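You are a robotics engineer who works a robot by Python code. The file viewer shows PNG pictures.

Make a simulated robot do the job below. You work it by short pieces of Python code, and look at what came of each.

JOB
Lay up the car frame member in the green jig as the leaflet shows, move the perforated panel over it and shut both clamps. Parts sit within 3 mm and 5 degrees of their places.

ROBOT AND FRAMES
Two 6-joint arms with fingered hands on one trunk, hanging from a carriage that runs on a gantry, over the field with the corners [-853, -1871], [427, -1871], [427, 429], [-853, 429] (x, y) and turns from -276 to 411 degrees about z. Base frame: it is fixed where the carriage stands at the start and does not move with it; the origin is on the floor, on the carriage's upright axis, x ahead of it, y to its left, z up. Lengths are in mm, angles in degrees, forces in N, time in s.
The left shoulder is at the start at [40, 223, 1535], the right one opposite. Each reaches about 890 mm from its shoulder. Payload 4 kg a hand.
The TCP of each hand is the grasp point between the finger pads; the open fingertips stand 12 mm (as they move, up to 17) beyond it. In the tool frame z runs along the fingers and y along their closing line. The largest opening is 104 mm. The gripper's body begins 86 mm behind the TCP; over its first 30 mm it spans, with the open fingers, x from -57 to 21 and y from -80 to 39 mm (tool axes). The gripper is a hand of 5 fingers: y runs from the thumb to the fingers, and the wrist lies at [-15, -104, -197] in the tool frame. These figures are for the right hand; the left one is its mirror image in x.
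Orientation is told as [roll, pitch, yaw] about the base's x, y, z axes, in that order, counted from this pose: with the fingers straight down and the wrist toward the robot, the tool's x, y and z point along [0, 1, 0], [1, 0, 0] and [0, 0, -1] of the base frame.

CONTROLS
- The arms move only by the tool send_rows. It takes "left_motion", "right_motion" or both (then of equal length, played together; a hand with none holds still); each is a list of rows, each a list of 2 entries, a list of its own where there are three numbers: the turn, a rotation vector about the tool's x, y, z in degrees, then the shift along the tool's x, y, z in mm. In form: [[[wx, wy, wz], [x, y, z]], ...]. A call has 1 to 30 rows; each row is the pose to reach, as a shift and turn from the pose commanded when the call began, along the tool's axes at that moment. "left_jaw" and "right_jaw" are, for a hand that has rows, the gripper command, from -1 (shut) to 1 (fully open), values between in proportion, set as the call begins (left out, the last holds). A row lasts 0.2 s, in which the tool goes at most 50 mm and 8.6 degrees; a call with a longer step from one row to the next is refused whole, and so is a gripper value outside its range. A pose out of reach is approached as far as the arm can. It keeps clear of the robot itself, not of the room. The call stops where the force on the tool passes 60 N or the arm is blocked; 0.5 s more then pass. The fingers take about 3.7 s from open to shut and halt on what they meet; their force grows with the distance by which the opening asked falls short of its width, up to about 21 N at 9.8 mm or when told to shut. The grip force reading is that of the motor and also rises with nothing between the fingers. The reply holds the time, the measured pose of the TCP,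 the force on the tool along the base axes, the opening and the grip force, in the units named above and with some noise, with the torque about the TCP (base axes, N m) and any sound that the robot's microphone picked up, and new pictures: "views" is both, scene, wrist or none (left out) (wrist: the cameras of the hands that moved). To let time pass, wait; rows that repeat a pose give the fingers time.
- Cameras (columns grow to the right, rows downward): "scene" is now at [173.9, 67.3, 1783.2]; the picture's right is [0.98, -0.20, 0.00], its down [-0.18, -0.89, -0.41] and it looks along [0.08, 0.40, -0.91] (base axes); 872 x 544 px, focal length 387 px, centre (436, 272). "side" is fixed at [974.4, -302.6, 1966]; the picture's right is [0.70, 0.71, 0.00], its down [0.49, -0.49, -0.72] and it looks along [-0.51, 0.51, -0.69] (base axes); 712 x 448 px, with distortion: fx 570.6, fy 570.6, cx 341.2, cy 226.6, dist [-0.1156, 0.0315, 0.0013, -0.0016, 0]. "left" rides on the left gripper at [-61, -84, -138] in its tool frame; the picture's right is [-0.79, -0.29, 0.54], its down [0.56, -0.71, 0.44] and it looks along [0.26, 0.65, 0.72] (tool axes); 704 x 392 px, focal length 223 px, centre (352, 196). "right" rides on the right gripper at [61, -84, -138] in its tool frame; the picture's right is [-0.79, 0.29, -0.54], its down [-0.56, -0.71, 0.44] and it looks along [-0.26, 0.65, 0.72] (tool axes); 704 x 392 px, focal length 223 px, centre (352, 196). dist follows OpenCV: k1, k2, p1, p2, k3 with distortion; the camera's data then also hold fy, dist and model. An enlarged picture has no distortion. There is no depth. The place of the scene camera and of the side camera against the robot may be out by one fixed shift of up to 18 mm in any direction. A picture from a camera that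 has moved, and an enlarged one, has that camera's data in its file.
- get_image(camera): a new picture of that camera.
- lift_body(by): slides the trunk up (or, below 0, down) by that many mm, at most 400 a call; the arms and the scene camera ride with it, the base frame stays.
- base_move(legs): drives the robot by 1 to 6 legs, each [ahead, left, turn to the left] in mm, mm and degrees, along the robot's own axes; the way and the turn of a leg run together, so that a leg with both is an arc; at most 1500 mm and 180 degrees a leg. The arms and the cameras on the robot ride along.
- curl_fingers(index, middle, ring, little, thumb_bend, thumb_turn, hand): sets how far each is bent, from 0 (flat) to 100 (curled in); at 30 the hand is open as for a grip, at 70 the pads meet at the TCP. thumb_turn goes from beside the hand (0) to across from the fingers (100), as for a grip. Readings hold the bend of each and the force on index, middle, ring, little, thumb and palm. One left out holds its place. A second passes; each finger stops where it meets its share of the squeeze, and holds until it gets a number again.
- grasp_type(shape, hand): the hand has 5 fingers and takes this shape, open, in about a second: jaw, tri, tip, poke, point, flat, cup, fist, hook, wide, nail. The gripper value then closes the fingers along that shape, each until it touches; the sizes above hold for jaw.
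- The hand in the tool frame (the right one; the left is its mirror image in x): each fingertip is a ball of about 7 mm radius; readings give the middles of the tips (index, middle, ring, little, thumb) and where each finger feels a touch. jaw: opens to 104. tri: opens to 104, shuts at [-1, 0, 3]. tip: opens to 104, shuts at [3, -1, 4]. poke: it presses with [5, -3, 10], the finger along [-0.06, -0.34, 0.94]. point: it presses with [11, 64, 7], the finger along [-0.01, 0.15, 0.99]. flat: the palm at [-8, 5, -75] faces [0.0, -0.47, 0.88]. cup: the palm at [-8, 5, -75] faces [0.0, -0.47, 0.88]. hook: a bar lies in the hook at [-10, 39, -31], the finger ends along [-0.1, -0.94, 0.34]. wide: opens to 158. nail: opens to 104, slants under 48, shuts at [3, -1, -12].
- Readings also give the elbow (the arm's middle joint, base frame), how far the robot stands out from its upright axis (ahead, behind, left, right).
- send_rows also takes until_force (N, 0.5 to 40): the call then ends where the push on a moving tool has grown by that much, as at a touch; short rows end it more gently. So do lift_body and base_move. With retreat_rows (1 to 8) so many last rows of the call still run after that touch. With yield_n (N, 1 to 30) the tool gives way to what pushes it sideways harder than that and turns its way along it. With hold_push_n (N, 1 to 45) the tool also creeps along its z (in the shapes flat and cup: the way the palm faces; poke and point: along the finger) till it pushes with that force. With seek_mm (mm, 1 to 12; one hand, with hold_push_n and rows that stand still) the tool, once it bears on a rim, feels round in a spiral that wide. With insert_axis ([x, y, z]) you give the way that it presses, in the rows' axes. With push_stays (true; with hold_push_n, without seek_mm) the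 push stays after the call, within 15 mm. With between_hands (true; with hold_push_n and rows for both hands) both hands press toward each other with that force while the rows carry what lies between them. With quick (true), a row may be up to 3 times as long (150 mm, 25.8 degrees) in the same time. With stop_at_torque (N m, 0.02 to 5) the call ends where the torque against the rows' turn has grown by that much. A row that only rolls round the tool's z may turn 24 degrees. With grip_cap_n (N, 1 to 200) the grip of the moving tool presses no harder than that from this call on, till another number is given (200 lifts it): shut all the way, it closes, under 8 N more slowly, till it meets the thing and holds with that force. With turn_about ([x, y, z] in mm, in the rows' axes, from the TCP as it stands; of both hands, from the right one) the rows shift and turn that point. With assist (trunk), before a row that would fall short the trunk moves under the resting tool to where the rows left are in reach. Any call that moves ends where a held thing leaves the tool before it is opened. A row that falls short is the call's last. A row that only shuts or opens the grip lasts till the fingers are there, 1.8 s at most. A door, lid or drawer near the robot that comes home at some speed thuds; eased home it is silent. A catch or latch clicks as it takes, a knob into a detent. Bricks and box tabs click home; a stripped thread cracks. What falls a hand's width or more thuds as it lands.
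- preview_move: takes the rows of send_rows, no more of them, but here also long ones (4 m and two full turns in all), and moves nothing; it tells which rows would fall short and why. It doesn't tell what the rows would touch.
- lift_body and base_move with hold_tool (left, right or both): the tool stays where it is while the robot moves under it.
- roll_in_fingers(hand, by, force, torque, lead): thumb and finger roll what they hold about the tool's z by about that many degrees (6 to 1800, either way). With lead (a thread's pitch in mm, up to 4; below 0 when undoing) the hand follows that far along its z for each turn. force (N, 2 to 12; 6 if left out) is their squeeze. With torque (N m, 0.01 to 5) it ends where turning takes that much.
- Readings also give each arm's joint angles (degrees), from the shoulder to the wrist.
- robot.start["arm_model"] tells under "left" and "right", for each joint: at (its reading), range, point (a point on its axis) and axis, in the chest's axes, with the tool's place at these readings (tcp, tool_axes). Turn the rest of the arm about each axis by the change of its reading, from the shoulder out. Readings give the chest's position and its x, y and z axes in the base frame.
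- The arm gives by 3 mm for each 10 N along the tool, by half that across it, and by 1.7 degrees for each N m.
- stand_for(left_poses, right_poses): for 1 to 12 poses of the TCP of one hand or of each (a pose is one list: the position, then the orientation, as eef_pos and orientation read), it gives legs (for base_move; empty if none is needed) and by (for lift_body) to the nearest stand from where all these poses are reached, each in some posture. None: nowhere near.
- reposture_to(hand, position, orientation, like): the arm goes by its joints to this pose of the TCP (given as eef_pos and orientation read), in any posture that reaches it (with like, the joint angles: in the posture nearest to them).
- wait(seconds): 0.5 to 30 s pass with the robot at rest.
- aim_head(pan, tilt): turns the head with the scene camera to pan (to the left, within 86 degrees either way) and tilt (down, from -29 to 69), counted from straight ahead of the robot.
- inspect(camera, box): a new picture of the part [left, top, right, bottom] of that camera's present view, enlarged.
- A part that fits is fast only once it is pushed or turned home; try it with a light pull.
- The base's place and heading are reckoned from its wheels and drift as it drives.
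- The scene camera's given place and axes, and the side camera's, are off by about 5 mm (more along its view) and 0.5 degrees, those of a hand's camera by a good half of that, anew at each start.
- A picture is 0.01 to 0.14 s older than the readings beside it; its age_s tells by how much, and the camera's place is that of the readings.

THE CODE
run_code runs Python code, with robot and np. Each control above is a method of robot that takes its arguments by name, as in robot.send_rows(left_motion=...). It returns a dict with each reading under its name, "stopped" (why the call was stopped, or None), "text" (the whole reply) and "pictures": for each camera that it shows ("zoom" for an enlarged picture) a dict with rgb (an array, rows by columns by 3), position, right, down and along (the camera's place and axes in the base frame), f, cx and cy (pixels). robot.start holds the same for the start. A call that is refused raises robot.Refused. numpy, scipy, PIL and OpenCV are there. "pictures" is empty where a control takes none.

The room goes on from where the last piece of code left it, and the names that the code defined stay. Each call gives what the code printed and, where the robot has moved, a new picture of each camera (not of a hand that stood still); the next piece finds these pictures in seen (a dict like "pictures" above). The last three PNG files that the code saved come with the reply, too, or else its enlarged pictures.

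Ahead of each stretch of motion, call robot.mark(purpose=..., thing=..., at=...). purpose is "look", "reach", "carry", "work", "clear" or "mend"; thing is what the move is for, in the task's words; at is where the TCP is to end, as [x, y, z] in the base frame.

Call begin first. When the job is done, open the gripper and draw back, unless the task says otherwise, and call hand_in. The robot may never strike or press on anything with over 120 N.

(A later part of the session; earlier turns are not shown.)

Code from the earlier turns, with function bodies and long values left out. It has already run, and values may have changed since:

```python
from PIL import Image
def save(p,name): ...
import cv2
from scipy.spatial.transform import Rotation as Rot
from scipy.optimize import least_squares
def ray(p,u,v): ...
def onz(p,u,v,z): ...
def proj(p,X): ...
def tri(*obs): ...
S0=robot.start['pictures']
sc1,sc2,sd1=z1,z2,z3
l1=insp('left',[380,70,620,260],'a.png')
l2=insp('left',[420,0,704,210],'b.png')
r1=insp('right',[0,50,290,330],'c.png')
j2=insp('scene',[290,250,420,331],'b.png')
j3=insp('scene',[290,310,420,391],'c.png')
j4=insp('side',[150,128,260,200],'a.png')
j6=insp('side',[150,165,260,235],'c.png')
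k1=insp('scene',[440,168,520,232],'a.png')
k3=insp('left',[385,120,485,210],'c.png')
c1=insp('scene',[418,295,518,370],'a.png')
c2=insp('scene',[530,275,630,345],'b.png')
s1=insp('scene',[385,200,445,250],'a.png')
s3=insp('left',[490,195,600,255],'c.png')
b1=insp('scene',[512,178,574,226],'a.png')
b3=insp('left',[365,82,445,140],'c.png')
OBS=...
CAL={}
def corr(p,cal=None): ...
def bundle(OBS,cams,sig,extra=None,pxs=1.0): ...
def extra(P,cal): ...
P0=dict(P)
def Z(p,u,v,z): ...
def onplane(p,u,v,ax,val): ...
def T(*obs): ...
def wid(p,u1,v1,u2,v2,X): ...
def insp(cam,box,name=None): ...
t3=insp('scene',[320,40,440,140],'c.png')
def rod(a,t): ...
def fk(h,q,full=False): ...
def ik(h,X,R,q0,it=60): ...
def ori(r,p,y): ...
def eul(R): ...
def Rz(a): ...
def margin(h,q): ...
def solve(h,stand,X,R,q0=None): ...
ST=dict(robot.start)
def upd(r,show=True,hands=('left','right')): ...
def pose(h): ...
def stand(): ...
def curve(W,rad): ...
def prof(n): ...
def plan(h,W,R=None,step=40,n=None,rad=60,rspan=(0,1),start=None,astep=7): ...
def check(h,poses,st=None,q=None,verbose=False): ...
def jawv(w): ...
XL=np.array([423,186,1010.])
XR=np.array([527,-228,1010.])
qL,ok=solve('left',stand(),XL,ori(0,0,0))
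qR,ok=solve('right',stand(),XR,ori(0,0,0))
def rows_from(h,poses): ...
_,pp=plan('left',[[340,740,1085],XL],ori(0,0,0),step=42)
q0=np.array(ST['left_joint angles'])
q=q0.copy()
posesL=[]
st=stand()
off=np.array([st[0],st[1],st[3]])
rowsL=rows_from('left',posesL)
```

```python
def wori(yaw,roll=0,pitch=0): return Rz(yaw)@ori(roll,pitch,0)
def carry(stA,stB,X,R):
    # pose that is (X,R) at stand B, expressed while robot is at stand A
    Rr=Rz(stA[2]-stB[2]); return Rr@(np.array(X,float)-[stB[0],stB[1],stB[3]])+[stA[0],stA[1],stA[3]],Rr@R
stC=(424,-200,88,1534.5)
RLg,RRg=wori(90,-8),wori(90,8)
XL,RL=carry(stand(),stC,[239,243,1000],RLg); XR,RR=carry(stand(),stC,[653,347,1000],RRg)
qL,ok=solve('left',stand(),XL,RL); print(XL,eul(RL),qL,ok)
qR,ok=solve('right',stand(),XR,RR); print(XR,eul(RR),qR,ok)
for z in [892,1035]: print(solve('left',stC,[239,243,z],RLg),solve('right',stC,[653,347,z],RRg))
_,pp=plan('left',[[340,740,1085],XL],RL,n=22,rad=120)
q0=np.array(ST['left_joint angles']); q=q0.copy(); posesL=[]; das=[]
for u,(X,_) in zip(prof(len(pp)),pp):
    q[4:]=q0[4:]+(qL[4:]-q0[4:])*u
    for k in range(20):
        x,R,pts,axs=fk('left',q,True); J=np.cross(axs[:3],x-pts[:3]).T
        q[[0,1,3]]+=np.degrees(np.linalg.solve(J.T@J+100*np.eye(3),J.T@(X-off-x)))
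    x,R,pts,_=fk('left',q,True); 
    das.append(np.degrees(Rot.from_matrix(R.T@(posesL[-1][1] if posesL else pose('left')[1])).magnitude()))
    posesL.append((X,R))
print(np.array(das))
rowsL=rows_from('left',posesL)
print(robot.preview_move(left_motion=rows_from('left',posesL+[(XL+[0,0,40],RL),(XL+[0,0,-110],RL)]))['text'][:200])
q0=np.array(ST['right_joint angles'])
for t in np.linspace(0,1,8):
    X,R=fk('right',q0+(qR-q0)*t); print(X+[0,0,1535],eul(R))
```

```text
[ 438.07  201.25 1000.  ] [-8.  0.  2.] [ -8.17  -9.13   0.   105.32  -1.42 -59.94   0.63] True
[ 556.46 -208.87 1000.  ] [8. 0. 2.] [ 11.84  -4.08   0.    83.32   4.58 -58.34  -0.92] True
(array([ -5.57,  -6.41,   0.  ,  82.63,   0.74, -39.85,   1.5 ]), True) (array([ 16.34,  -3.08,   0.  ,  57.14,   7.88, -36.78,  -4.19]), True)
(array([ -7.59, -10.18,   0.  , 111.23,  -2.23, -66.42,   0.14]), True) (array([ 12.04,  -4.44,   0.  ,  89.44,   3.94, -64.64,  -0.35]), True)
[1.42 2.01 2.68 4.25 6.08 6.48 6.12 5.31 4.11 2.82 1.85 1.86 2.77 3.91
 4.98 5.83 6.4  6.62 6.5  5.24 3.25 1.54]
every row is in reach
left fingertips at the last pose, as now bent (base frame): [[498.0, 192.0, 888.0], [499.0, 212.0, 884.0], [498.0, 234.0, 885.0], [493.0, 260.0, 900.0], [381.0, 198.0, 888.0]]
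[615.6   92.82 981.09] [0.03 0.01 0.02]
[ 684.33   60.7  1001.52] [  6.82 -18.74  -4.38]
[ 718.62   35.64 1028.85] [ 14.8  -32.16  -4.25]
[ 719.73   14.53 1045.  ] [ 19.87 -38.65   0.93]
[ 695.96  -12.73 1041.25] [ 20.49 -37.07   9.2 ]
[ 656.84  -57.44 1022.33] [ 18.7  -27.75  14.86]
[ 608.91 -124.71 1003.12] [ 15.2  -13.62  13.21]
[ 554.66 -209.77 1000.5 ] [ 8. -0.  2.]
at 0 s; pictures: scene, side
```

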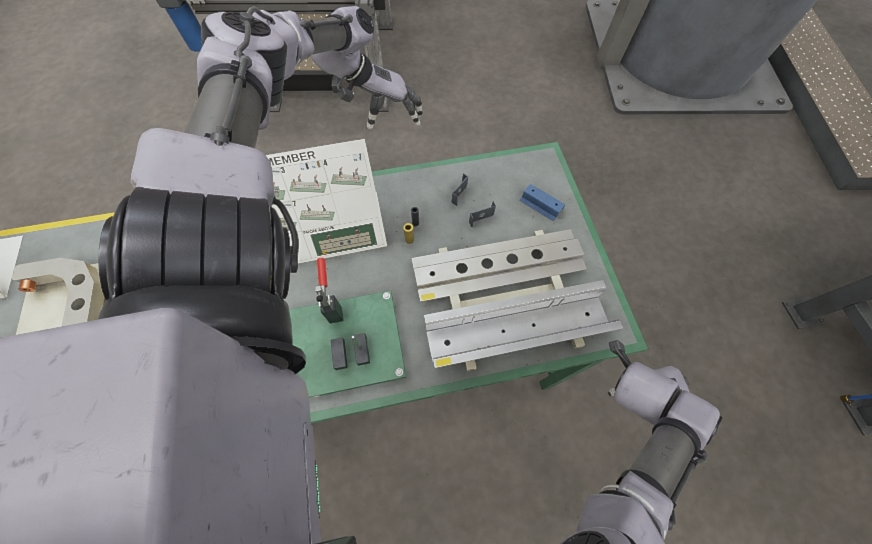

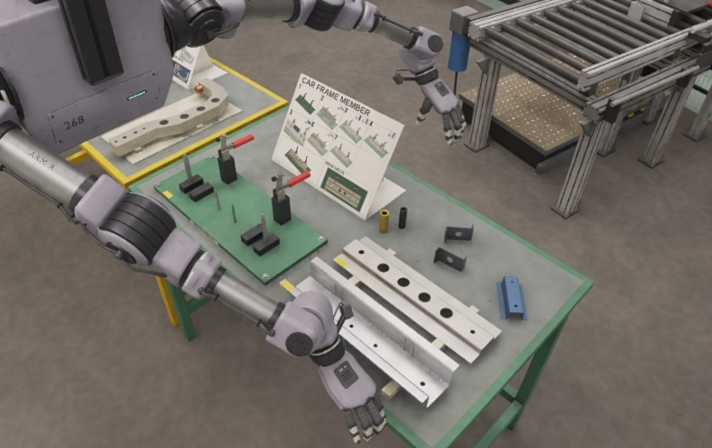

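```python
robot.mark(purpose='look',thing='free space in front of the robot',at=ST['right_eef_pos'])
r=upd(robot.aim_head(pan=0,tilt=64))
print({k:v for k,v in r['pictures']['scene'].items() if k!='rgb'})
```

```text
t 1.9 stopped None base [1.8, 0.9, 0.0] chest [1.0, 0.0, 1534.5]
  left [230.2, 798.3, 1081.7] [-0.1, 0.1, -0.1] F [-0.6, 0.4, 0.0] M [-0.03, 0.0, -0.01] w 103.6 g 0.0 ff [0.1, 0.1, 0.1, 0.0, 0.1, 0.0] q [-25.4, 76.4, 0.0, 42.4, 142.2, -47.3, -77.6]
  right [616.1, 92.9, 980.3] [0.0, 0.0, 0.1] F [0.6, 0.0, -0.1] M [-0.02, -0.02, 0.01] w 103.8 g 0.1 ff [0.0, 0.0, 0.0, 0.1, 0.0, 0.0] q [51.2, -23.0, 0.0, 10.9, 137.3, 33.9, -136.6]
{'position': array([ 231.4,   -0.1, 1785.3]), 'right': array([-0., -1.,  0.]), 'down': array([-0.9 ,  0.  , -0.44]), 'along': array([ 0.44, -0.  , -0.9 ]), 'f': 387.4, 'cx': 436.0, 'cy': 272.0, 'age_s': 0.044}
at 2 s; pictures: scene, side
```

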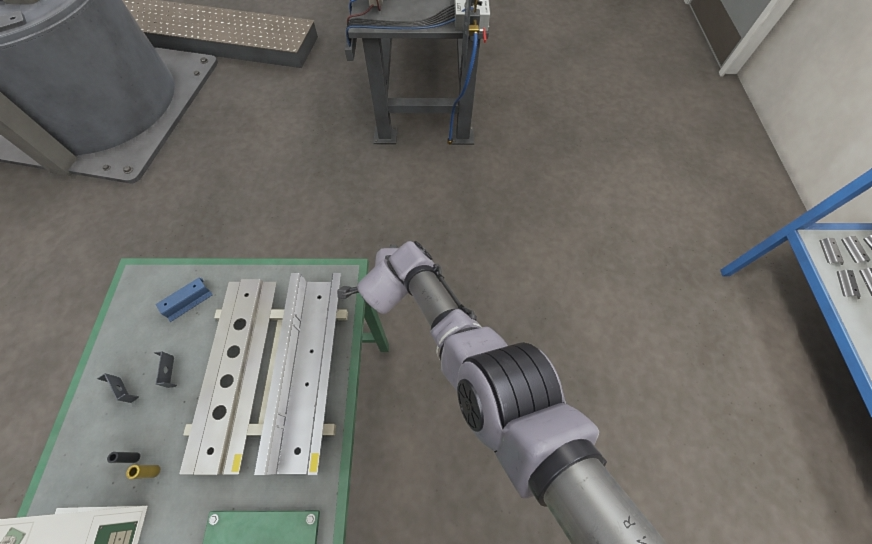

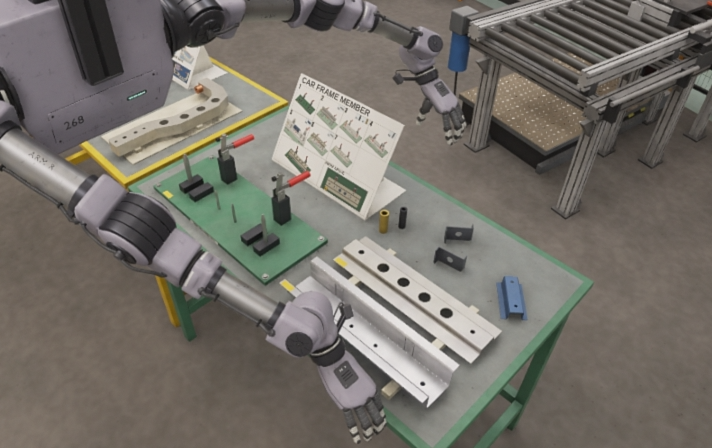

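```python
SZ={'scene':(872,544),'side':(712,448),'left':(704,392),'right':(704,392)}
def full(cam):
    p=list(robot.get_image(camera=cam)['pictures'].values())[0]; p['cam']=cam; return p
def projraw(p,X):
    q=corr(p)
    if p.get('dist') is None: return proj(q,X)
    Xc=np.array([q['right'],q['down'],q['along']])@(np.array(X,float)-q['position'])
    K=np.array([[p['f'],0,p['cx']],[0,p['f'],p['cy']],[0,0,1]])
    return cv2.projectPoints(Xc[None],np.zeros(3),np.zeros(3),K,np.array(p['dist']))[0].ravel()
def zoom(cam,X,mag=6,name=None,base=None):
    base=base or full(cam); u,v=projraw(base,X); W,H=SZ[cam]; w,h=W/mag/2,H/mag/2
    u=np.clip(u,w,W-w); v=np.clip(v,h,H-h)
    return insp(cam,[u-w,v-h,u+w,v+h],name)
def findhole(p,X,dia,tol=25):
    q=corr(p); uv=proj(q,X); d=(np.array(X)-q['position'])@q['along']; s=q['f']/d
    g=cv2.GaussianBlur(p['rgb'].astype('uint8').max(2),(3,3),0); best=None
    for th in [70,95,55]:
        cs,_=cv2.findContours((g<th).astype('uint8'),cv2.RETR_LIST,cv2.CHAIN_APPROX_NONE)
        for c in cs:
            if len(c)<20: continue
            W=np.array([onz(q,a+.5,b+.5,X[2]) for a,b in c[::max(1,len(c)//60),0]])[:,:2]
            A=np.c_[2*W,np.ones(len(W))]; k=np.linalg.lstsq(A,(W**2).sum(1),rcond=None)[0]; r=np.sqrt(k[2]+k[:2]@k[:2])
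            e=np.abs(np.linalg.norm(W-k[:2],axis=1)-r).mean(); dd=np.linalg.norm(k[:2]-np.array(X)[:2])
            if abs(2*r-dia)<0.2*dia and e<0.06*r+0.1 and dd<tol and (best is None or dd<best[0]-2): best=(dd,k[:2],r,e)
        if best: break
    if not best: return None
    return proj(q,[*best[1],X[2]])-.5
HD={'pan_h1':16.4,'pan_h2':13,'pan_o1':32,'pan_o2':32,'pan_o4':32,'ch_h2':10.8,'ch_h3':10.8,'ch_h4':13,'blue1':9,'blue2':9}
base=full('scene'); O2={}
for n,dia in HD.items():
    p=zoom('scene',P0[n],8,base=base); uv=findhole(p,P0[n],dia)
    if uv is not None: O2[n]=(p,*uv); print(n,Z(p,*uv,P0[n][2])-P0[n])
e1=insp('scene',[195,495,335,544],'a.png')
e2=insp('scene',[90,340,200,410],'b.png')
e3=insp('scene',[255,265,365,345],'c.png')
```

```text
pan_h1 [-5.19  1.37  0.  ]
pan_h2 [-6.22  1.13  0.  ]
pan_o1 [-5.19  1.39  0.  ]
pan_o2 [-5.55  1.52  0.  ]
pan_o4 [-6.17  1.45  0.  ]
ch_h2 [-5.46  1.84  0.  ]
ch_h3 [-5.57  1.73  0.  ]
ch_h4 [-6.14  1.71  0.  ]
blue1 [-6.15  0.14  0.  ]
blue2 [-6.26  0.35 -0.  ]
at 2 s; pictures: a.png, b.png, c.png
```

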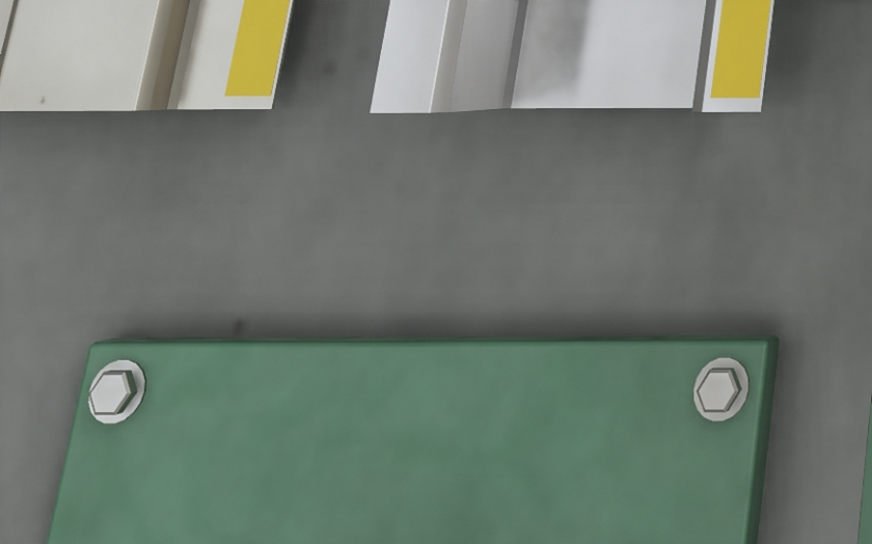

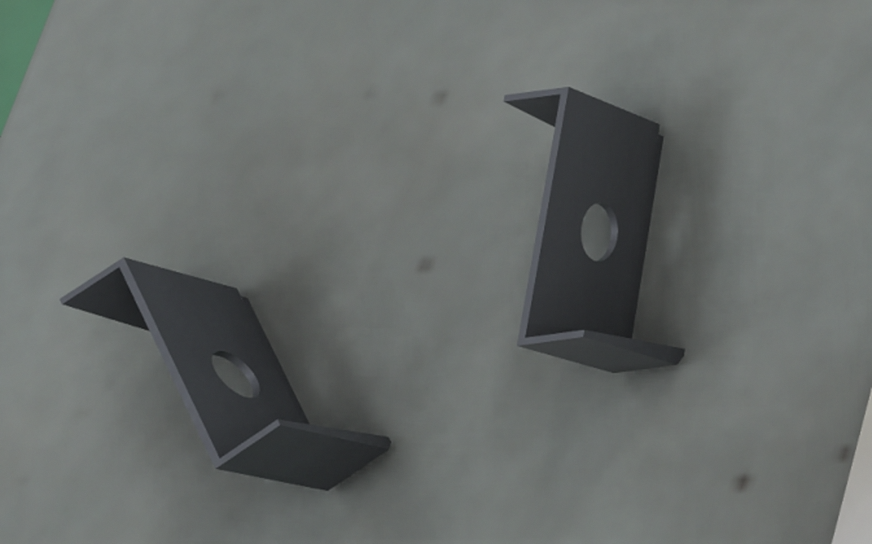

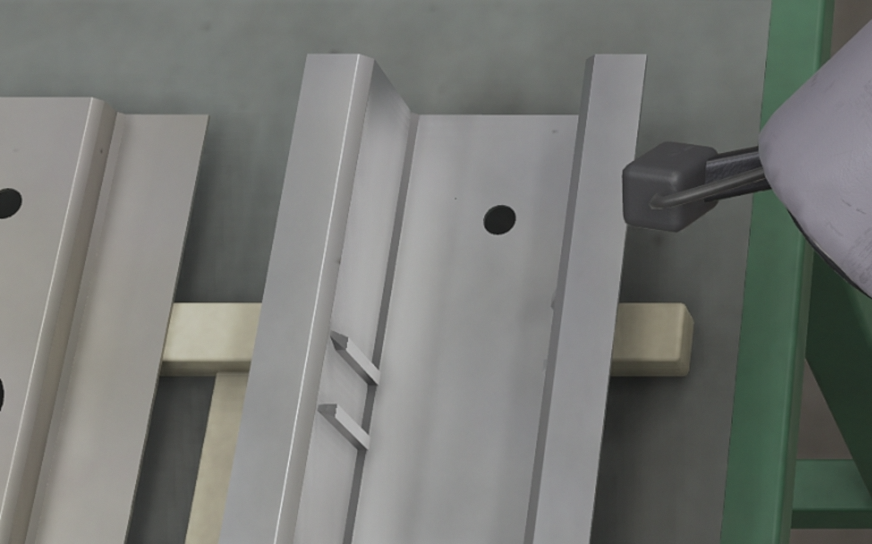

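```python
def pnp(obs,cam,sig=(10,10,10,.5,.5,.5),c0=None):
    c0=np.array(CAL.get(cam,np.zeros(6)) if c0 is None else c0)
    def res(c,det=False):
        r=[]
        for X,p,u,v in obs:
            q=corr(dict(p,cam=cam),{cam:c}); d=(np.array(X)-q['position'])@q['along']
            r+=list((proj(q,X)-[u+.5,v+.5])*d/q['f']/0.3)
        if det: return np.linalg.norm(np.array(r).reshape(-1,2),axis=1)*.3
        return np.r_[r,(c-c0)/np.array(sig)]
    s=least_squares(res,c0,loss='soft_l1',f_scale=2); return s.x,res(s.x,True)
CAL['scene0']=CAL['scene'].copy()
for p in [sc1,sc2,j2,j3,k1,c1,c2,s1,b1,t3,S0['scene']]: p['cam']='scene0'
O2.update({'boltBR':(e1,111,392),'boltFR':(e1,718,390),'ch_BL':(e1,370,112),'ch_FL':(e1,761,111),'pan_FL':(e1,272,108),
'A1':(e2,62,301),'A2':(e2,124,261),'A3':(e2,219,465),'A4':(e2,280,421),'B1':(e2,504,97),'B2':(e2,566,90),'B3':(e2,522,342),'B4':(e2,584,333),'ch_BR':(e3,306,54),'ch_FR':(e3,646,54)})
c,e=pnp([(P0[n],*o) for n,o in O2.items()],'scene'); print(c,e); CAL['scene']=c; CAL0={k:v.copy() for k,v in CAL.items()}
robot.mark(purpose='reach',thing='lower channel of the car frame member',at=[653,347,892])
upd(robot.reposture_to(hand='right',position=XR.tolist(),orientation=eul(RR).tolist(),like=qR.tolist()),hands=['right'])
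robot.mark(purpose='reach',thing='lower channel of the car frame member',at=[239,243,892])
upd(robot.send_rows(left_motion=rows_from('left',posesL)),hands=['left'])
upd(robot.grasp_type(shape='tri',hand='left'),False); upd(robot.grasp_type(shape='tri',hand='right'))
print(ST['left_fingertips'],ST['left_bend'])
```

```text
[ 5.61 -8.81 -5.28  0.19  0.42 -0.22] [0.08 0.15 0.21 0.3  0.46 0.1  0.13 0.14 0.12 0.15 0.06 0.47 0.1  0.21
 0.29 0.1  0.39 0.49 0.47 0.71 0.52 0.19 0.22 0.32 0.06]
t 5.4 stopped None base [1.8, 0.9, 0.0] chest [1.0, 0.0, 1534.8]
  right [556.9, -208.8, 999.6] [8.1, 0.1, 1.9] F [-0.3, 0.3, 0.1] M [0.01, 0.03, 0.01] w 103.9 g 0.1 ff [0.0, 0.1, 0.0, 0.0, 0.0, 0.0] q [12.2, -4.1, 0.0, 82.7, 4.6, -58.2, -0.7]
t 10.3 stopped None base [1.8, 0.9, 0.0] chest [1.0, 0.1, 1534.8]
  left [439.5, 200.8, 999.2] [-7.6, 0.1, 2.1] F [-0.3, -0.1, -0.6] M [-0.03, 0.0, 0.01] w 103.7 g 0.0 ff [0.0, 0.0, 0.1, 0.1, 0.0, 0.0] q [-7.7, -9.2, 0.0, 104.6, -1.9, -59.7, 0.7]
t 12.1 stopped None base [1.8, 0.9, 0.0] chest [1.0, 0.0, 1534.8]
  left [438.7, 200.7, 999.6] [-7.6, -0.1, 2.0] F [-0.1, -0.3, 0.1] M [-0.02, 0.01, -0.01] w 103.8 g 0.1 ff [0.0, 0.1, 0.0, 0.0, 0.0, 0.0] q [-7.7, -9.2, 0.0, 104.6, -1.9, -59.6, 0.6]
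  right [556.4, -208.9, 999.2] [8.1, 0.1, 1.8] F [-0.6, -0.5, -0.1] M [-0.02, 0.02, 0.01] w 103.9 g 0.1 ff [0.0, 0.1, 0.0, 0.0, 0.0, 0.0] q [12.2, -4.1, 0.0, 82.7, 4.6, -58.1, -0.8]
[[-11.1, 58.0, 3.2], [9.5, 58.2, 4.0], [25.7, -6.6, -55.7], [42.3, -9.2, -61.3], [-0.2, -60.1, 1.8]] [30.0, 30.0, 95.0, 96.0, 30.0, 98.0]
at 12 s; pictures: scene, right, left, side
```

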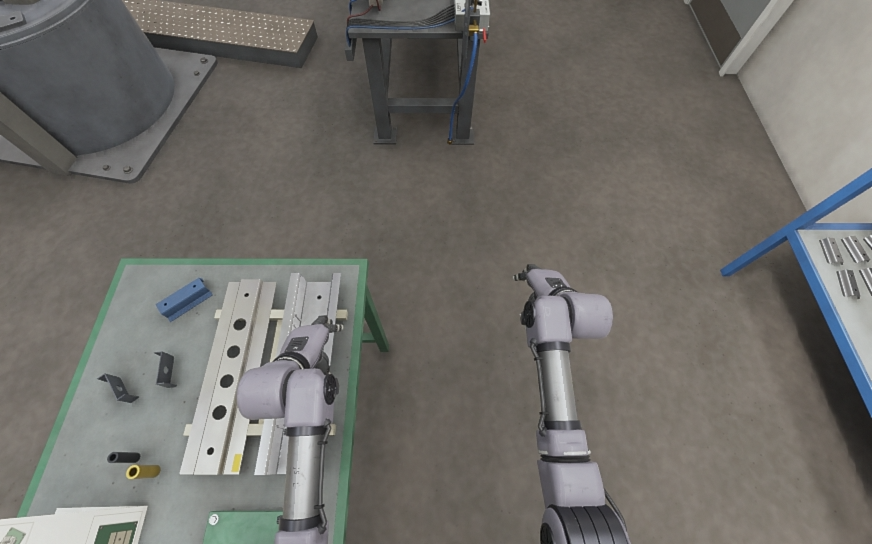

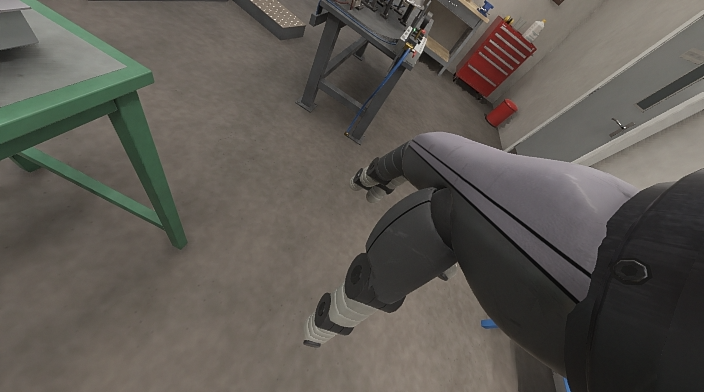

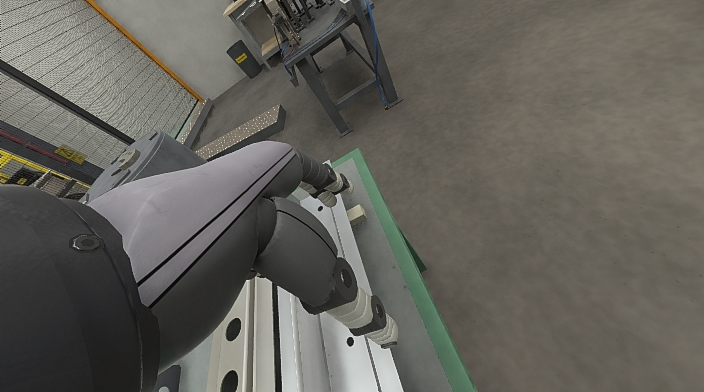

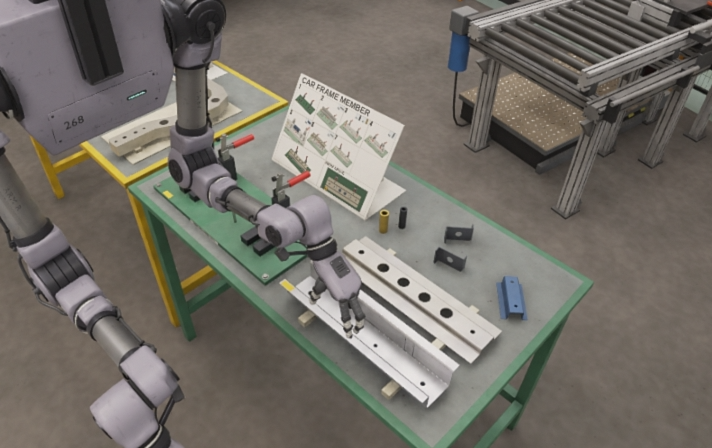

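```python
def leg_to(x,y,hd):
    x0,y0,h0=ST['robot x, y, heading']; th=hd-h0; a=np.radians(th)/2
    v=Rz(-(h0+th/2))@np.array([x-x0,y-y0,0])/(np.sin(a)/a if abs(a)>1e-6 else 1)
    return [float(v[0]),float(v[1]),float(th)]
print(leg_to(*stC[:3]))
r=upd(robot.base_move(legs=[leg_to(*stC[:3])]))
print(r['text'][:200])
```

```text
[181.46606297328856, -483.9880702810131, 88.0]
t 16.2 stopped None base [424.2, -206.4, 87.4] chest [421.5, -205.7, 1534.4]
  left [242.9, 241.4, 999.7] [-7.6, -0.1, 89.2] F [-0.5, -0.5, -0.7] M [-0.01, -0.02, 0.0] w 103.8 g 0.1 ff [0.1, 0.1, 0.0, 0.0, 0.1, 0.0] q [-7.7, -9.1, 0.0, 104.7, -1.7, -59.6, 0.7]
  right [657.3, 339.4, 999.7] [8.0, 0.2, 89.1] F [0.3, 0.7, 0.2] M [0.03, -0.02, 0.01] w 103.9 g 0.1 ff [0.0, 0.0, 0.1, 0.0, 0.0, 0.0] q [12.2, -4.1, 0.0, 82.8, 4.6, -58.2, -0.8]
time_s: 16.2
left_eef_pos: [242.9, 241.4, 999.7]
left_orientation: [-7.6, -0.1, 89.2]
left_ft_force: [-0.5, -0.5, -0.7]
left_moment: [-0.01, -0.02, 0.0]
left_grip_width: 103.8
left_grasp_force: 0.1
le
at 16 s; pictures: scene, right, left, side
```

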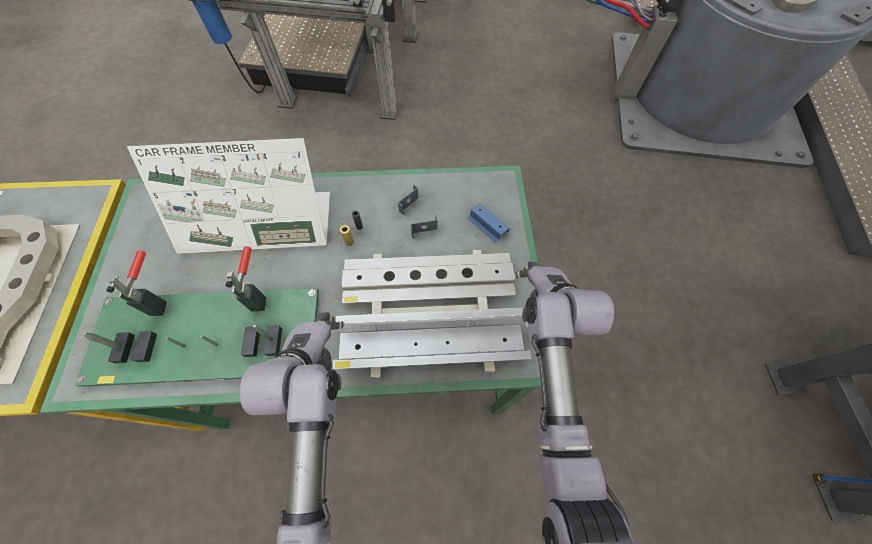

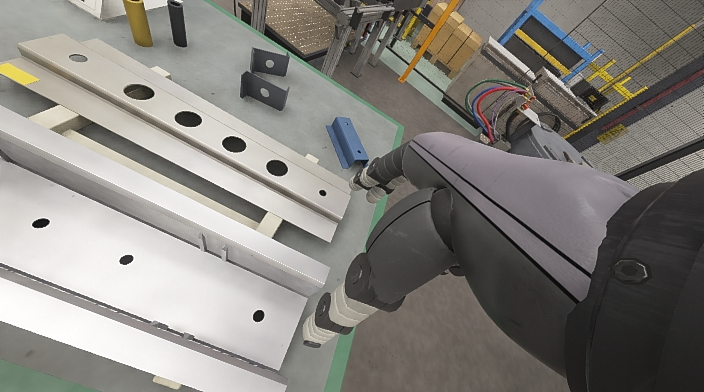

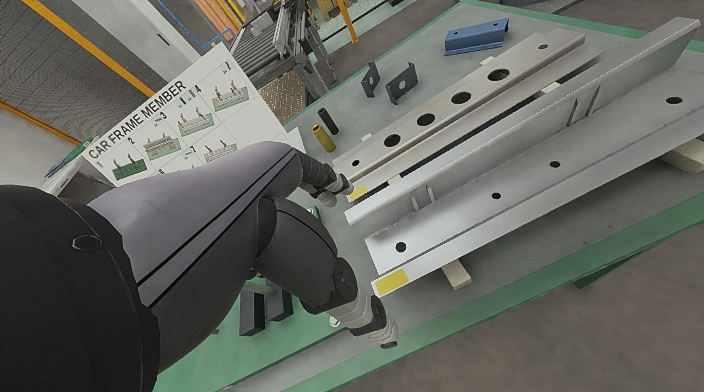

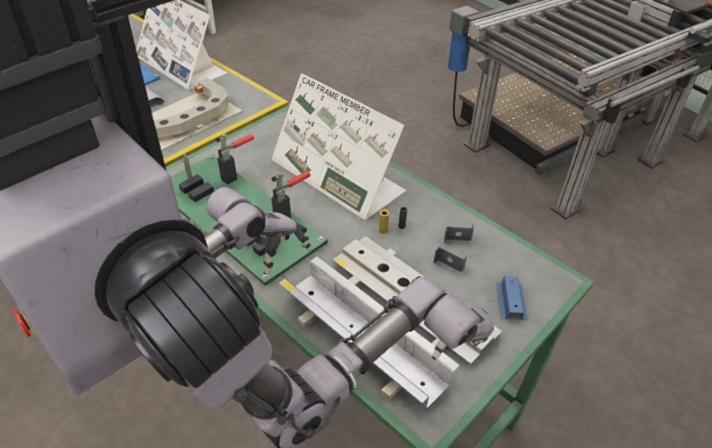

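```python
def look(cam,names,mag=None,tol=25,Pm=None):
    Pm=Pm or P0; base=full(cam); out={}
    for n in names:
        u,v=projraw(base,Pm[n]); W,H=SZ[cam]
        if not(5<u<W-5 and 5<v<H-5): continue
        p=zoom(cam,Pm[n],mag or (8 if cam in('scene','side') else 5),base=base); uv=findhole(p,Pm[n],HD[n],tol)
        if uv is not None: out[n]=(p,*uv); print(cam,n,Z(p,*uv,Pm[n][2])-Pm[n])
    return out
P0['ch_h1']=np.array([260.9,294.3,841.6]); HD['ch_h1']=16.4
LK={c:look(c,HD) for c in ['scene','left','right']}
insp('scene',[128,140,238,215],'a.png');insp('scene',[150,185,260,255],'b.png');insp('scene',[228,185,338,255],'c.png');
```

```text
scene pan_h1 [3.51 5.   0.  ]
scene pan_h2 [ 3.45  4.99 -0.  ]
scene pan_o1 [3.63 5.13 0.  ]
scene pan_o2 [3.44 5.3  0.  ]
scene pan_o4 [3.3  5.24 0.  ]
scene ch_h2 [3.46 4.93 0.  ]
scene ch_h3 [3.51 4.88 0.  ]
scene ch_h4 [3.32 4.89 0.  ]
scene blue1 [3.75 5.12 0.  ]
scene blue2 [3.73 4.92 0.  ]
scene ch_h1 [3.33 5.06 0.  ]
left pan_h1 [ 0.54 -3.15  0.  ]
left pan_h2 [ 0.21 -4.64  0.  ]
left pan_o1 [ 0.78 -3.52  0.  ]
left pan_o2 [ 0.49 -3.53  0.  ]
left pan_o4 [ 0.25 -4.08  0.  ]
left ch_h2 [ 0.17 -3.77  0.  ]
left ch_h3 [ 0.2  -4.06  0.  ]
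left ch_h4 [-0.35 -4.51  0.  ]
left blue1 [ 0.95 -4.82  0.  ]
left blue2 [ 0.55 -5.3   0.  ]
left ch_h1 [ 0.01 -3.14  0.  ]
right pan_h2 [-0.07 -4.6   0.  ]
right pan_o1 [ 1.84 -2.84  0.  ]
right pan_o2 [ 1.18 -2.83  0.  ]
right pan_o4 [ 0.35 -3.81  0.  ]
right ch_h2 [-0.85 -2.24  0.  ]
right ch_h3 [-0.57 -2.63  0.  ]
right ch_h4 [-0.9  -3.23  0.  ]
right blue2 [ 0.25 -7.5   0.  ]
at 16 s; pictures: a.png, b.png, c.png
```

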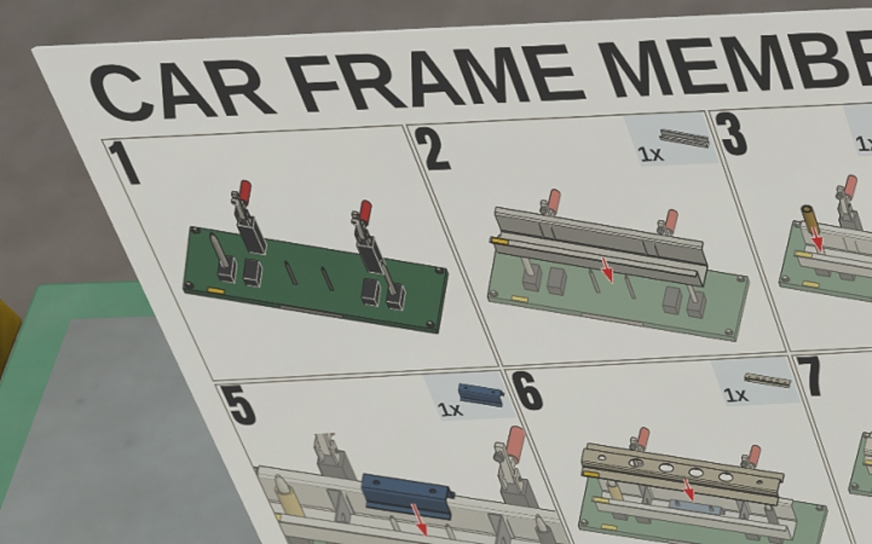

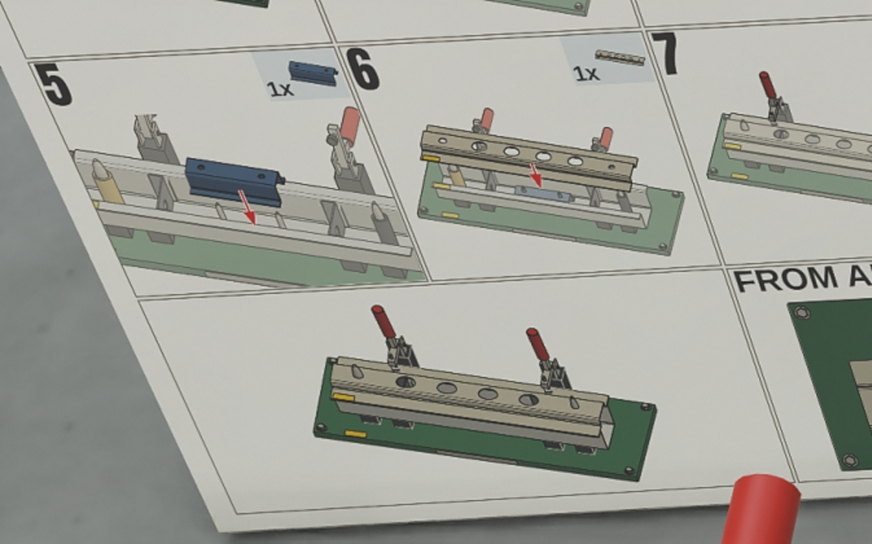

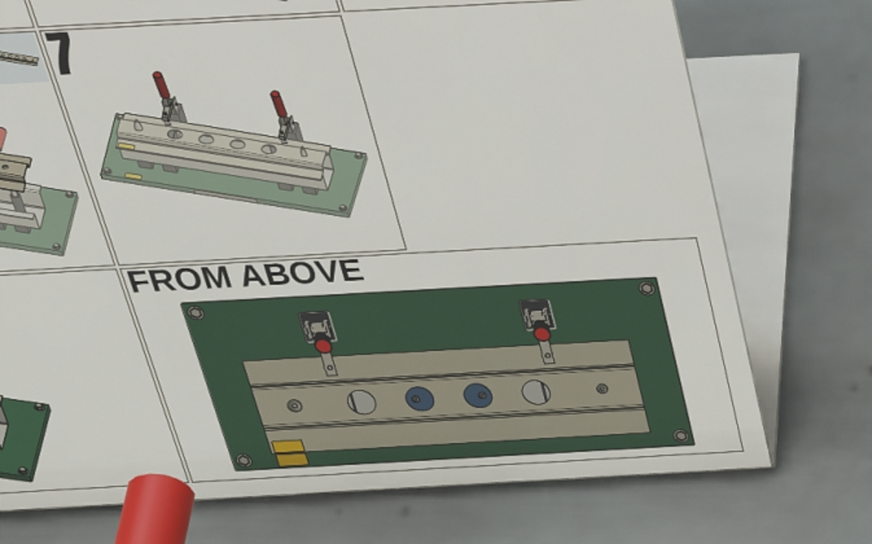

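```python
# general correction model: camera-frame offset, base-frame shift (scene), drift per stand, small noise per snapshot
for p in [sc1,sc2,j2,j3,k1,c1,c2,s1,b1,t3,S0['scene']]: p['cam']='scene'
for n,o in O2.items(): OBS[n].append(o); o[0]['snap']='n_sc1'
for c in LK:
    for n,o in LK[c].items(): o[0]['st']='d1'; o[0]['snap']='n1_'+c; OBS.setdefault(n,[]).append(o)
for p in [l1,l2,k3,s3,b3]: p['snap']='n0_left'
r1['snap']='n0_right'
CUR={'st':'d1'}
PIV=np.array([0,400.,0])
def corr(p,cal=None):
    cal=CAL if cal is None else cal
    R=np.array([p['right'],p['down'],p['along']]).T; X=np.array(p['position'],float)
    c=cal.get(p['cam'],np.zeros(6))+cal.get(p.get('snap'),np.zeros(6))
    X=X+R@c[:3]; R=R@Rot.from_rotvec(np.radians(c[3:6])).as_matrix()
    if p['cam'] in('scene','side'): X=X+cal.get('shift',np.zeros(3))
    if p['cam']!='side' and p.get('st') in cal:
        d=cal[p['st']]; Rr=Rz(d[2]); X=Rr@(X-PIV)+PIV+[d[0],d[1],0]; R=Rr@R
    q=dict(p); q['position']=X; q['right'],q['down'],q['along']=R.T
    return q
def w2b(X,R=None):
    d=CAL[CUR['st']]; Rr=Rz(-d[2]); Xb=Rr@(np.array(X,float)-PIV-[d[0],d[1],0])+PIV
    return Xb if R is None else (Xb,Rr@R)
def wpose(h):
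    X,R=pose(h); d=CAL[CUR['st']]; Rr=Rz(d[2]); return Rr@(X-PIV)+PIV+[d[0],d[1],0],Rr@R
def tag(p,cam):
    p['cam']=cam; p['st']=CUR['st']
    if cam!='side': p['snap']='n%s_%s'%(CUR.get('k',1),cam)
    return p
def insp(cam,box,name=None):
    p=tag(list(robot.inspect(camera=cam,box=[float(b) for b in box])['pictures'].values())[0],cam)
    if name: save(p,name)
    return p
def full(cam): return tag(list(robot.get_image(camera=cam)['pictures'].values())[0],cam)
def sigof(k):
    if k in('scene','side'): return np.array([3,3,6,.35,.35,.35])
    if k in('left','right'): return np.array([2,2,3.5,.2,.2,.2])
    if k=='shift': return np.array([9.,9,9])
    if k[0]=='d': return np.array([15.,15,1])
    return np.array([.3,.3,.3,.03,.03,.03]) if 'sc' in k else np.array([.4,.4,.4,.08,.08,.08])
from scipy.sparse import lil_matrix
def BA(OBS,Pinit,flat=()):
    names=[n for n in OBS if len(OBS[n])>1]; keys=['shift']
    ob=[(n,p,u,v) for n in names for p,u,v in OBS[n]]
    def ks(p): return [k for k in [p['cam'],p.get('snap'),p.get('st') if p['cam']!='side' else None,'shift' if p['cam'] in('scene','side') else None] if k]
    for n,p,u,v in ob:
        for k in ks(p):
            if k not in keys: keys.append(k)
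    sl={};x0=[];i=0
    for k in keys: m=len(sigof(k)); sl[k]=slice(i,i+m); i+=m; x0+=list(CAL.get(k,np.zeros(m)))
    for n in names: sl['P'+n]=slice(i,i+3); i+=3; x0+=list(Pinit[n] if n in Pinit else T(*OBS[n])[0])
    x=np.array(x0,float); N=i
    def one(cal,X,p,u,v):
        q=corr(p,cal); d=(X-q['position'])@q['along']
        return (proj(q,X)-[u+.5,v+.5])/np.hypot(.7,.15*q['f']/d),d/q['f']*np.hypot(.7,.15*q['f']/d)
    for it in range(5):
        cal={k:x[sl[k]].copy() for k in keys}; H=np.zeros((N,N)); g=np.zeros(N); D={}
        for n,p,u,v in ob:
            X=x[sl['P'+n]]; r,sc=one(cal,X,p,u,v); idx=[];J=[]
            D.setdefault(n,[]).append(round(float(np.linalg.norm(r)*sc),2))
            for k in ks(p):
                for j in range(len(cal[k])):
                    cal[k][j]+=1e-3; J.append((one(cal,X,p,u,v)[0]-r)/1e-3); cal[k][j]-=1e-3; idx.append(sl[k].start+j)
            for j in range(3): J.append((one(cal,X+np.eye(3)[j]*1e-3,p,u,v)[0]-r)/1e-3); idx.append(sl['P'+n].start+j)
            J=np.array(J); w=1/np.sqrt(1+(r@r)/4); H[np.ix_(idx,idx)]+=w*J@J.T; g[idx]+=w*J@r
        for k in keys:
            s=sigof(k); H[sl[k],sl[k]]+=np.diag(1/s**2); g[sl[k]]+=x[sl[k]]/s**2
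        for grp in flat:
            idx=[sl['P'+n].start+2 for n in grp if n in names]; M=(np.eye(len(idx))-1/len(idx))/.2**2
            H[np.ix_(idx,idx)]+=M; g[idx]+=M@x[idx]
        x=x-np.linalg.solve(H,g)
    sd=np.sqrt(np.diag(np.linalg.inv(H)))
    return {k:x[sl[k]] for k in keys},{n:x[sl['P'+n]] for n in names},D,{k:sd[sl[k]] for k in sl}
FLAT=[['pan_h1','pan_h2','pan_o1','pan_o2','pan_o4'],['pan_BL','pan_BR','pan_FL','pan_FR','ch_h1','ch_h2','ch_h3','ch_h4'],['ch_BL','ch_FL','ch_BR','ch_FR'],['A1','A2','A3','A4','B1','B2','B3','B4'],['spot1','spot2','spot3'],['boltFR','boltBR','boltFL','boltBL'],['pinR','pinL'],['spL','spR']]
cal,P,D,sd=BA(OBS,P0,FLAT)
for k in cal: print(k,cal[k],sd[k])
for n in ['ch_h1','ch_h4','pan_h1','pan_h2','gold','blue1','pinR','spot1']: print(n,P[n],D[n],sd['P'+n])
CAL.update(cal);P0.update(P)
f1=insp('scene',[70,315,190,390],'a.png');f2=insp('scene',[160,305,280,380],'b.png');f3=insp('side',[240,205,330,285],'c.png')
```

```text
Traceback (most recent call last):
  File "code25", line 75, in <module>
    cal,P,D,sd=BA(OBS,P0,FLAT)
               ~~^^^^^^^^^^^^^
  File "code25", line 69, in BA
    idx=[sl['P'+n].start+2 for n in grp if n in names]; M=(np.eye(len(idx))-1/len(idx))/.2**2
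                                                                            ~^~~~~~~~~
ZeroDivisionError: division by zero
at 16 s; pictures: none, as the robot has not moved
```

```python
def runBA():
    fl=[g for g in FLAT if sum(len(OBS.get(n,[]))>1 for n in g)>1]
    cal,P,D,sd=BA(OBS,P0,fl); CAL.update(cal);P0.update(P); return cal,P,D,sd
cal,P,D,sd=runBA()
for k in cal: print(k,cal[k],sd[k])
for n in ['ch_h1','ch_h4','pan_h1','pan_h2','gold','blue1','pinR','spot1']: print(n,P[n],D[n],sd['P'+n])
f1=insp('scene',[70,315,190,390],'a.png');f2=insp('scene',[160,305,280,380],'b.png');f3=insp('side',[240,205,330,285],'c.png')
```

```text
shift [ 2.12 -4.67  8.45] [1.   1.04 3.43]
scene [ 1.38 -3.61  3.59  0.16  0.45 -0.15] [0.56 1.47 2.78 0.04 0.05 0.09]
side [ 1.61 -0.76  1.12 -0.02 -0.05 -0.12] [1.74 2.34 2.92 0.06 0.08 0.08]
left [ 1.18 -3.3  -2.05  0.25  0.08  0.1 ] [1.09 1.25 1.6  0.08 0.08 0.09]
n0_left [ 0.04  0.02 -0.11  0.04  0.03  0.07] [0.38 0.38 0.37 0.06 0.07 0.06]
n_sc1 [ 0.04 -0.06 -0.09  0.   -0.01 -0.  ] [0.3  0.3  0.28 0.03 0.03 0.02]
n1_scene [-0.02  0.02 -0.05 -0.   -0.    0.01] [0.3  0.29 0.28 0.03 0.03 0.03]
d1 [-0.63  0.17  0.04] [0.88 0.83 0.04]
n1_left [ 0.01 -0.15  0.08 -0.   -0.02 -0.05] [0.38 0.38 0.36 0.06 0.07 0.06]
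right [-1.72  1.31  2.43  0.09  0.14 -0.11] [1.   1.08 1.51 0.12 0.11 0.11]
n1_right [-0.02  0.01 -0.1   0.06  0.01 -0.03] [0.38 0.38 0.39 0.07 0.07 0.07]
n0_right [-0.05  0.04  0.13 -0.04  0.01  0.01] [0.39 0.38 0.39 0.08 0.08 0.08]
ch_h1 [262.03 293.41 841.8 ] [0.03, 0.03] [0.68 0.69 2.15]
ch_h4 [631.17 293.71 841.8 ] [0.16, 0.32, 0.88, 0.09, 0.08, 0.05, 0.05] [0.99 0.72 2.15]
pan_h1 [261.93 477.92 857.9 ] [0.07, 0.23, 0.08, 0.08, 0.14, 0.07] [0.72 0.82 2.14]
pan_h2 [630.96 478.18 857.9 ] [0.1, 0.21, 0.43, 0.06, 0.05, 0.03, 0.03] [1.07 0.84 2.15]
gold [222.46 610.59 889.96] [0.07, 0.07, 0.03] [0.84 1.   2.11]
blue1 [607.79 686.11 850.12] [0.1, 0.08, 0.15, 0.07, 0.03, 0.05] [1.2  1.15 2.18]
pinR [ 52.47 318.31 961.81] [0.09, 0.12] [0.95 0.9  2.14]
spot1 [435.35 704.92 820.4 ] [0.09, 0.17, 0.6] [1.01 1.17 2.23]
at 16 s; pictures: a.png, b.png, c.png
```

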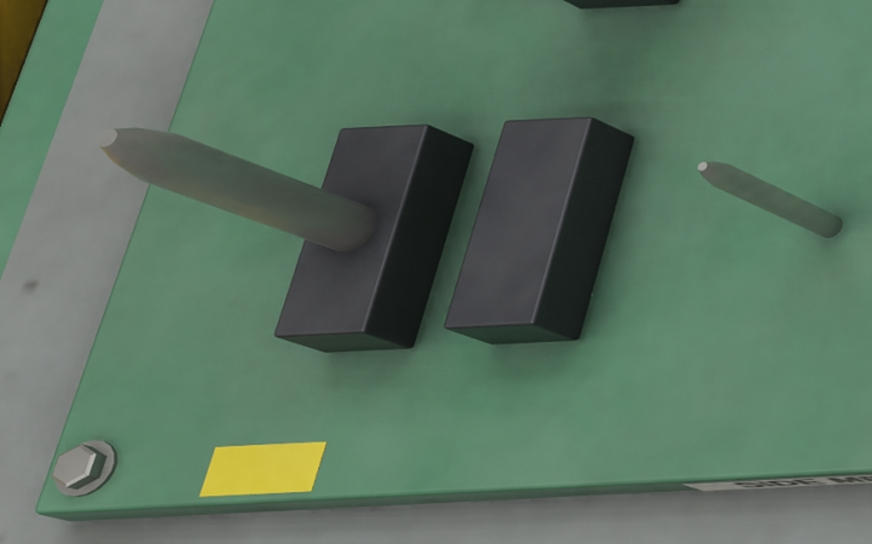

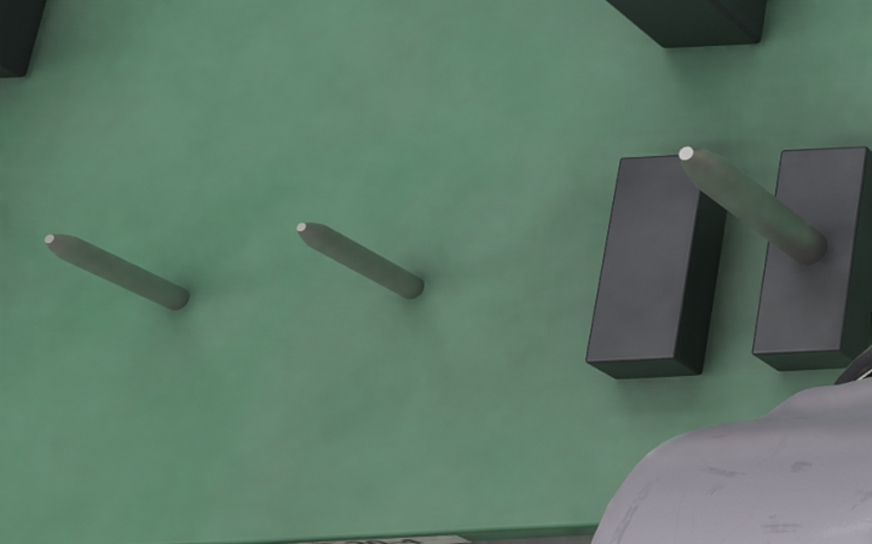

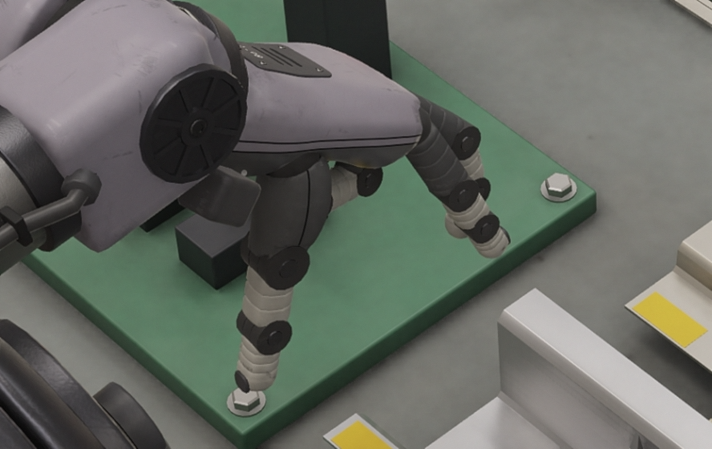

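```python
OBS['pinL']=[(j4,232,166),(f1,108,138)]; OBS['pinR'].append((f2,686,153))
OBS['spL']=[(j6,427.5,166),(f1,702.5,166.5),(f2,49.5,239)]; OBS['spR']=[(j6,532.5,249.5),(f2,301,227.5)]
OBS['boltFL']=[(j4,69,347),(f1,74,466)]
cal,P,D,sd=runBA()
for n in ['pinL','spL','spR','pinR','boltFL','ch_h1','ch_h4']: print(n,P[n],D[n])
def tips(h):
    X,R=wpose(h); return X+np.array(ST[h+'_fingertips'])@R.T
def overlay(p,name,pts=(),balls=(),lines=()):
    q=corr(p); im=np.ascontiguousarray(p['rgb'].astype('uint8')).copy()
    I=lambda X: tuple(int(round((a-.5)*16)) for a in proj(q,X))
    for X in pts: cv2.circle(im,I(X),32,(255,0,0),-1,cv2.LINE_AA,4)
    for X in balls: cv2.circle(im,I(X),int(16*7*q['f']/((X-q['position'])@q['along'])),(0,255,0),1,cv2.LINE_AA,4)
    for L in lines:
        for a,b in zip(L[:-1],L[1:]): cv2.line(im,I(a),I(b),(255,0,255),1,cv2.LINE_AA,4)
    Image.fromarray(im).save(name)
overlay(f3,'a.png',balls=tips('left'))
overlay(insp('left',[250,150,470,370]),'b.png',balls=tips('left'))
overlay(insp('right',[240,150,460,370]),'c.png',balls=tips('right'))
```

```text
pinL [-316.62  317.79  961.36] [0.22, 0.07]
spL [-172.13  318.01  907.29] [0.14, 0.04, 0.06]
spR [-92.38 317.89 907.28] [0.11, 0.06]
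pinR [ 52.52 318.25 961.34] [0.11, 0.08, 0.06]
boltFL [-398.21  247.03  840.85] [0.38, 0.15]
ch_h1 [261.99 293.47 841.56] [0.01, 0.01]
ch_h4 [631.31 293.76 841.57] [0.17, 0.35, 0.86, 0.09, 0.09, 0.05, 0.06]
at 16 s; pictures: a.png, b.png, c.png
```

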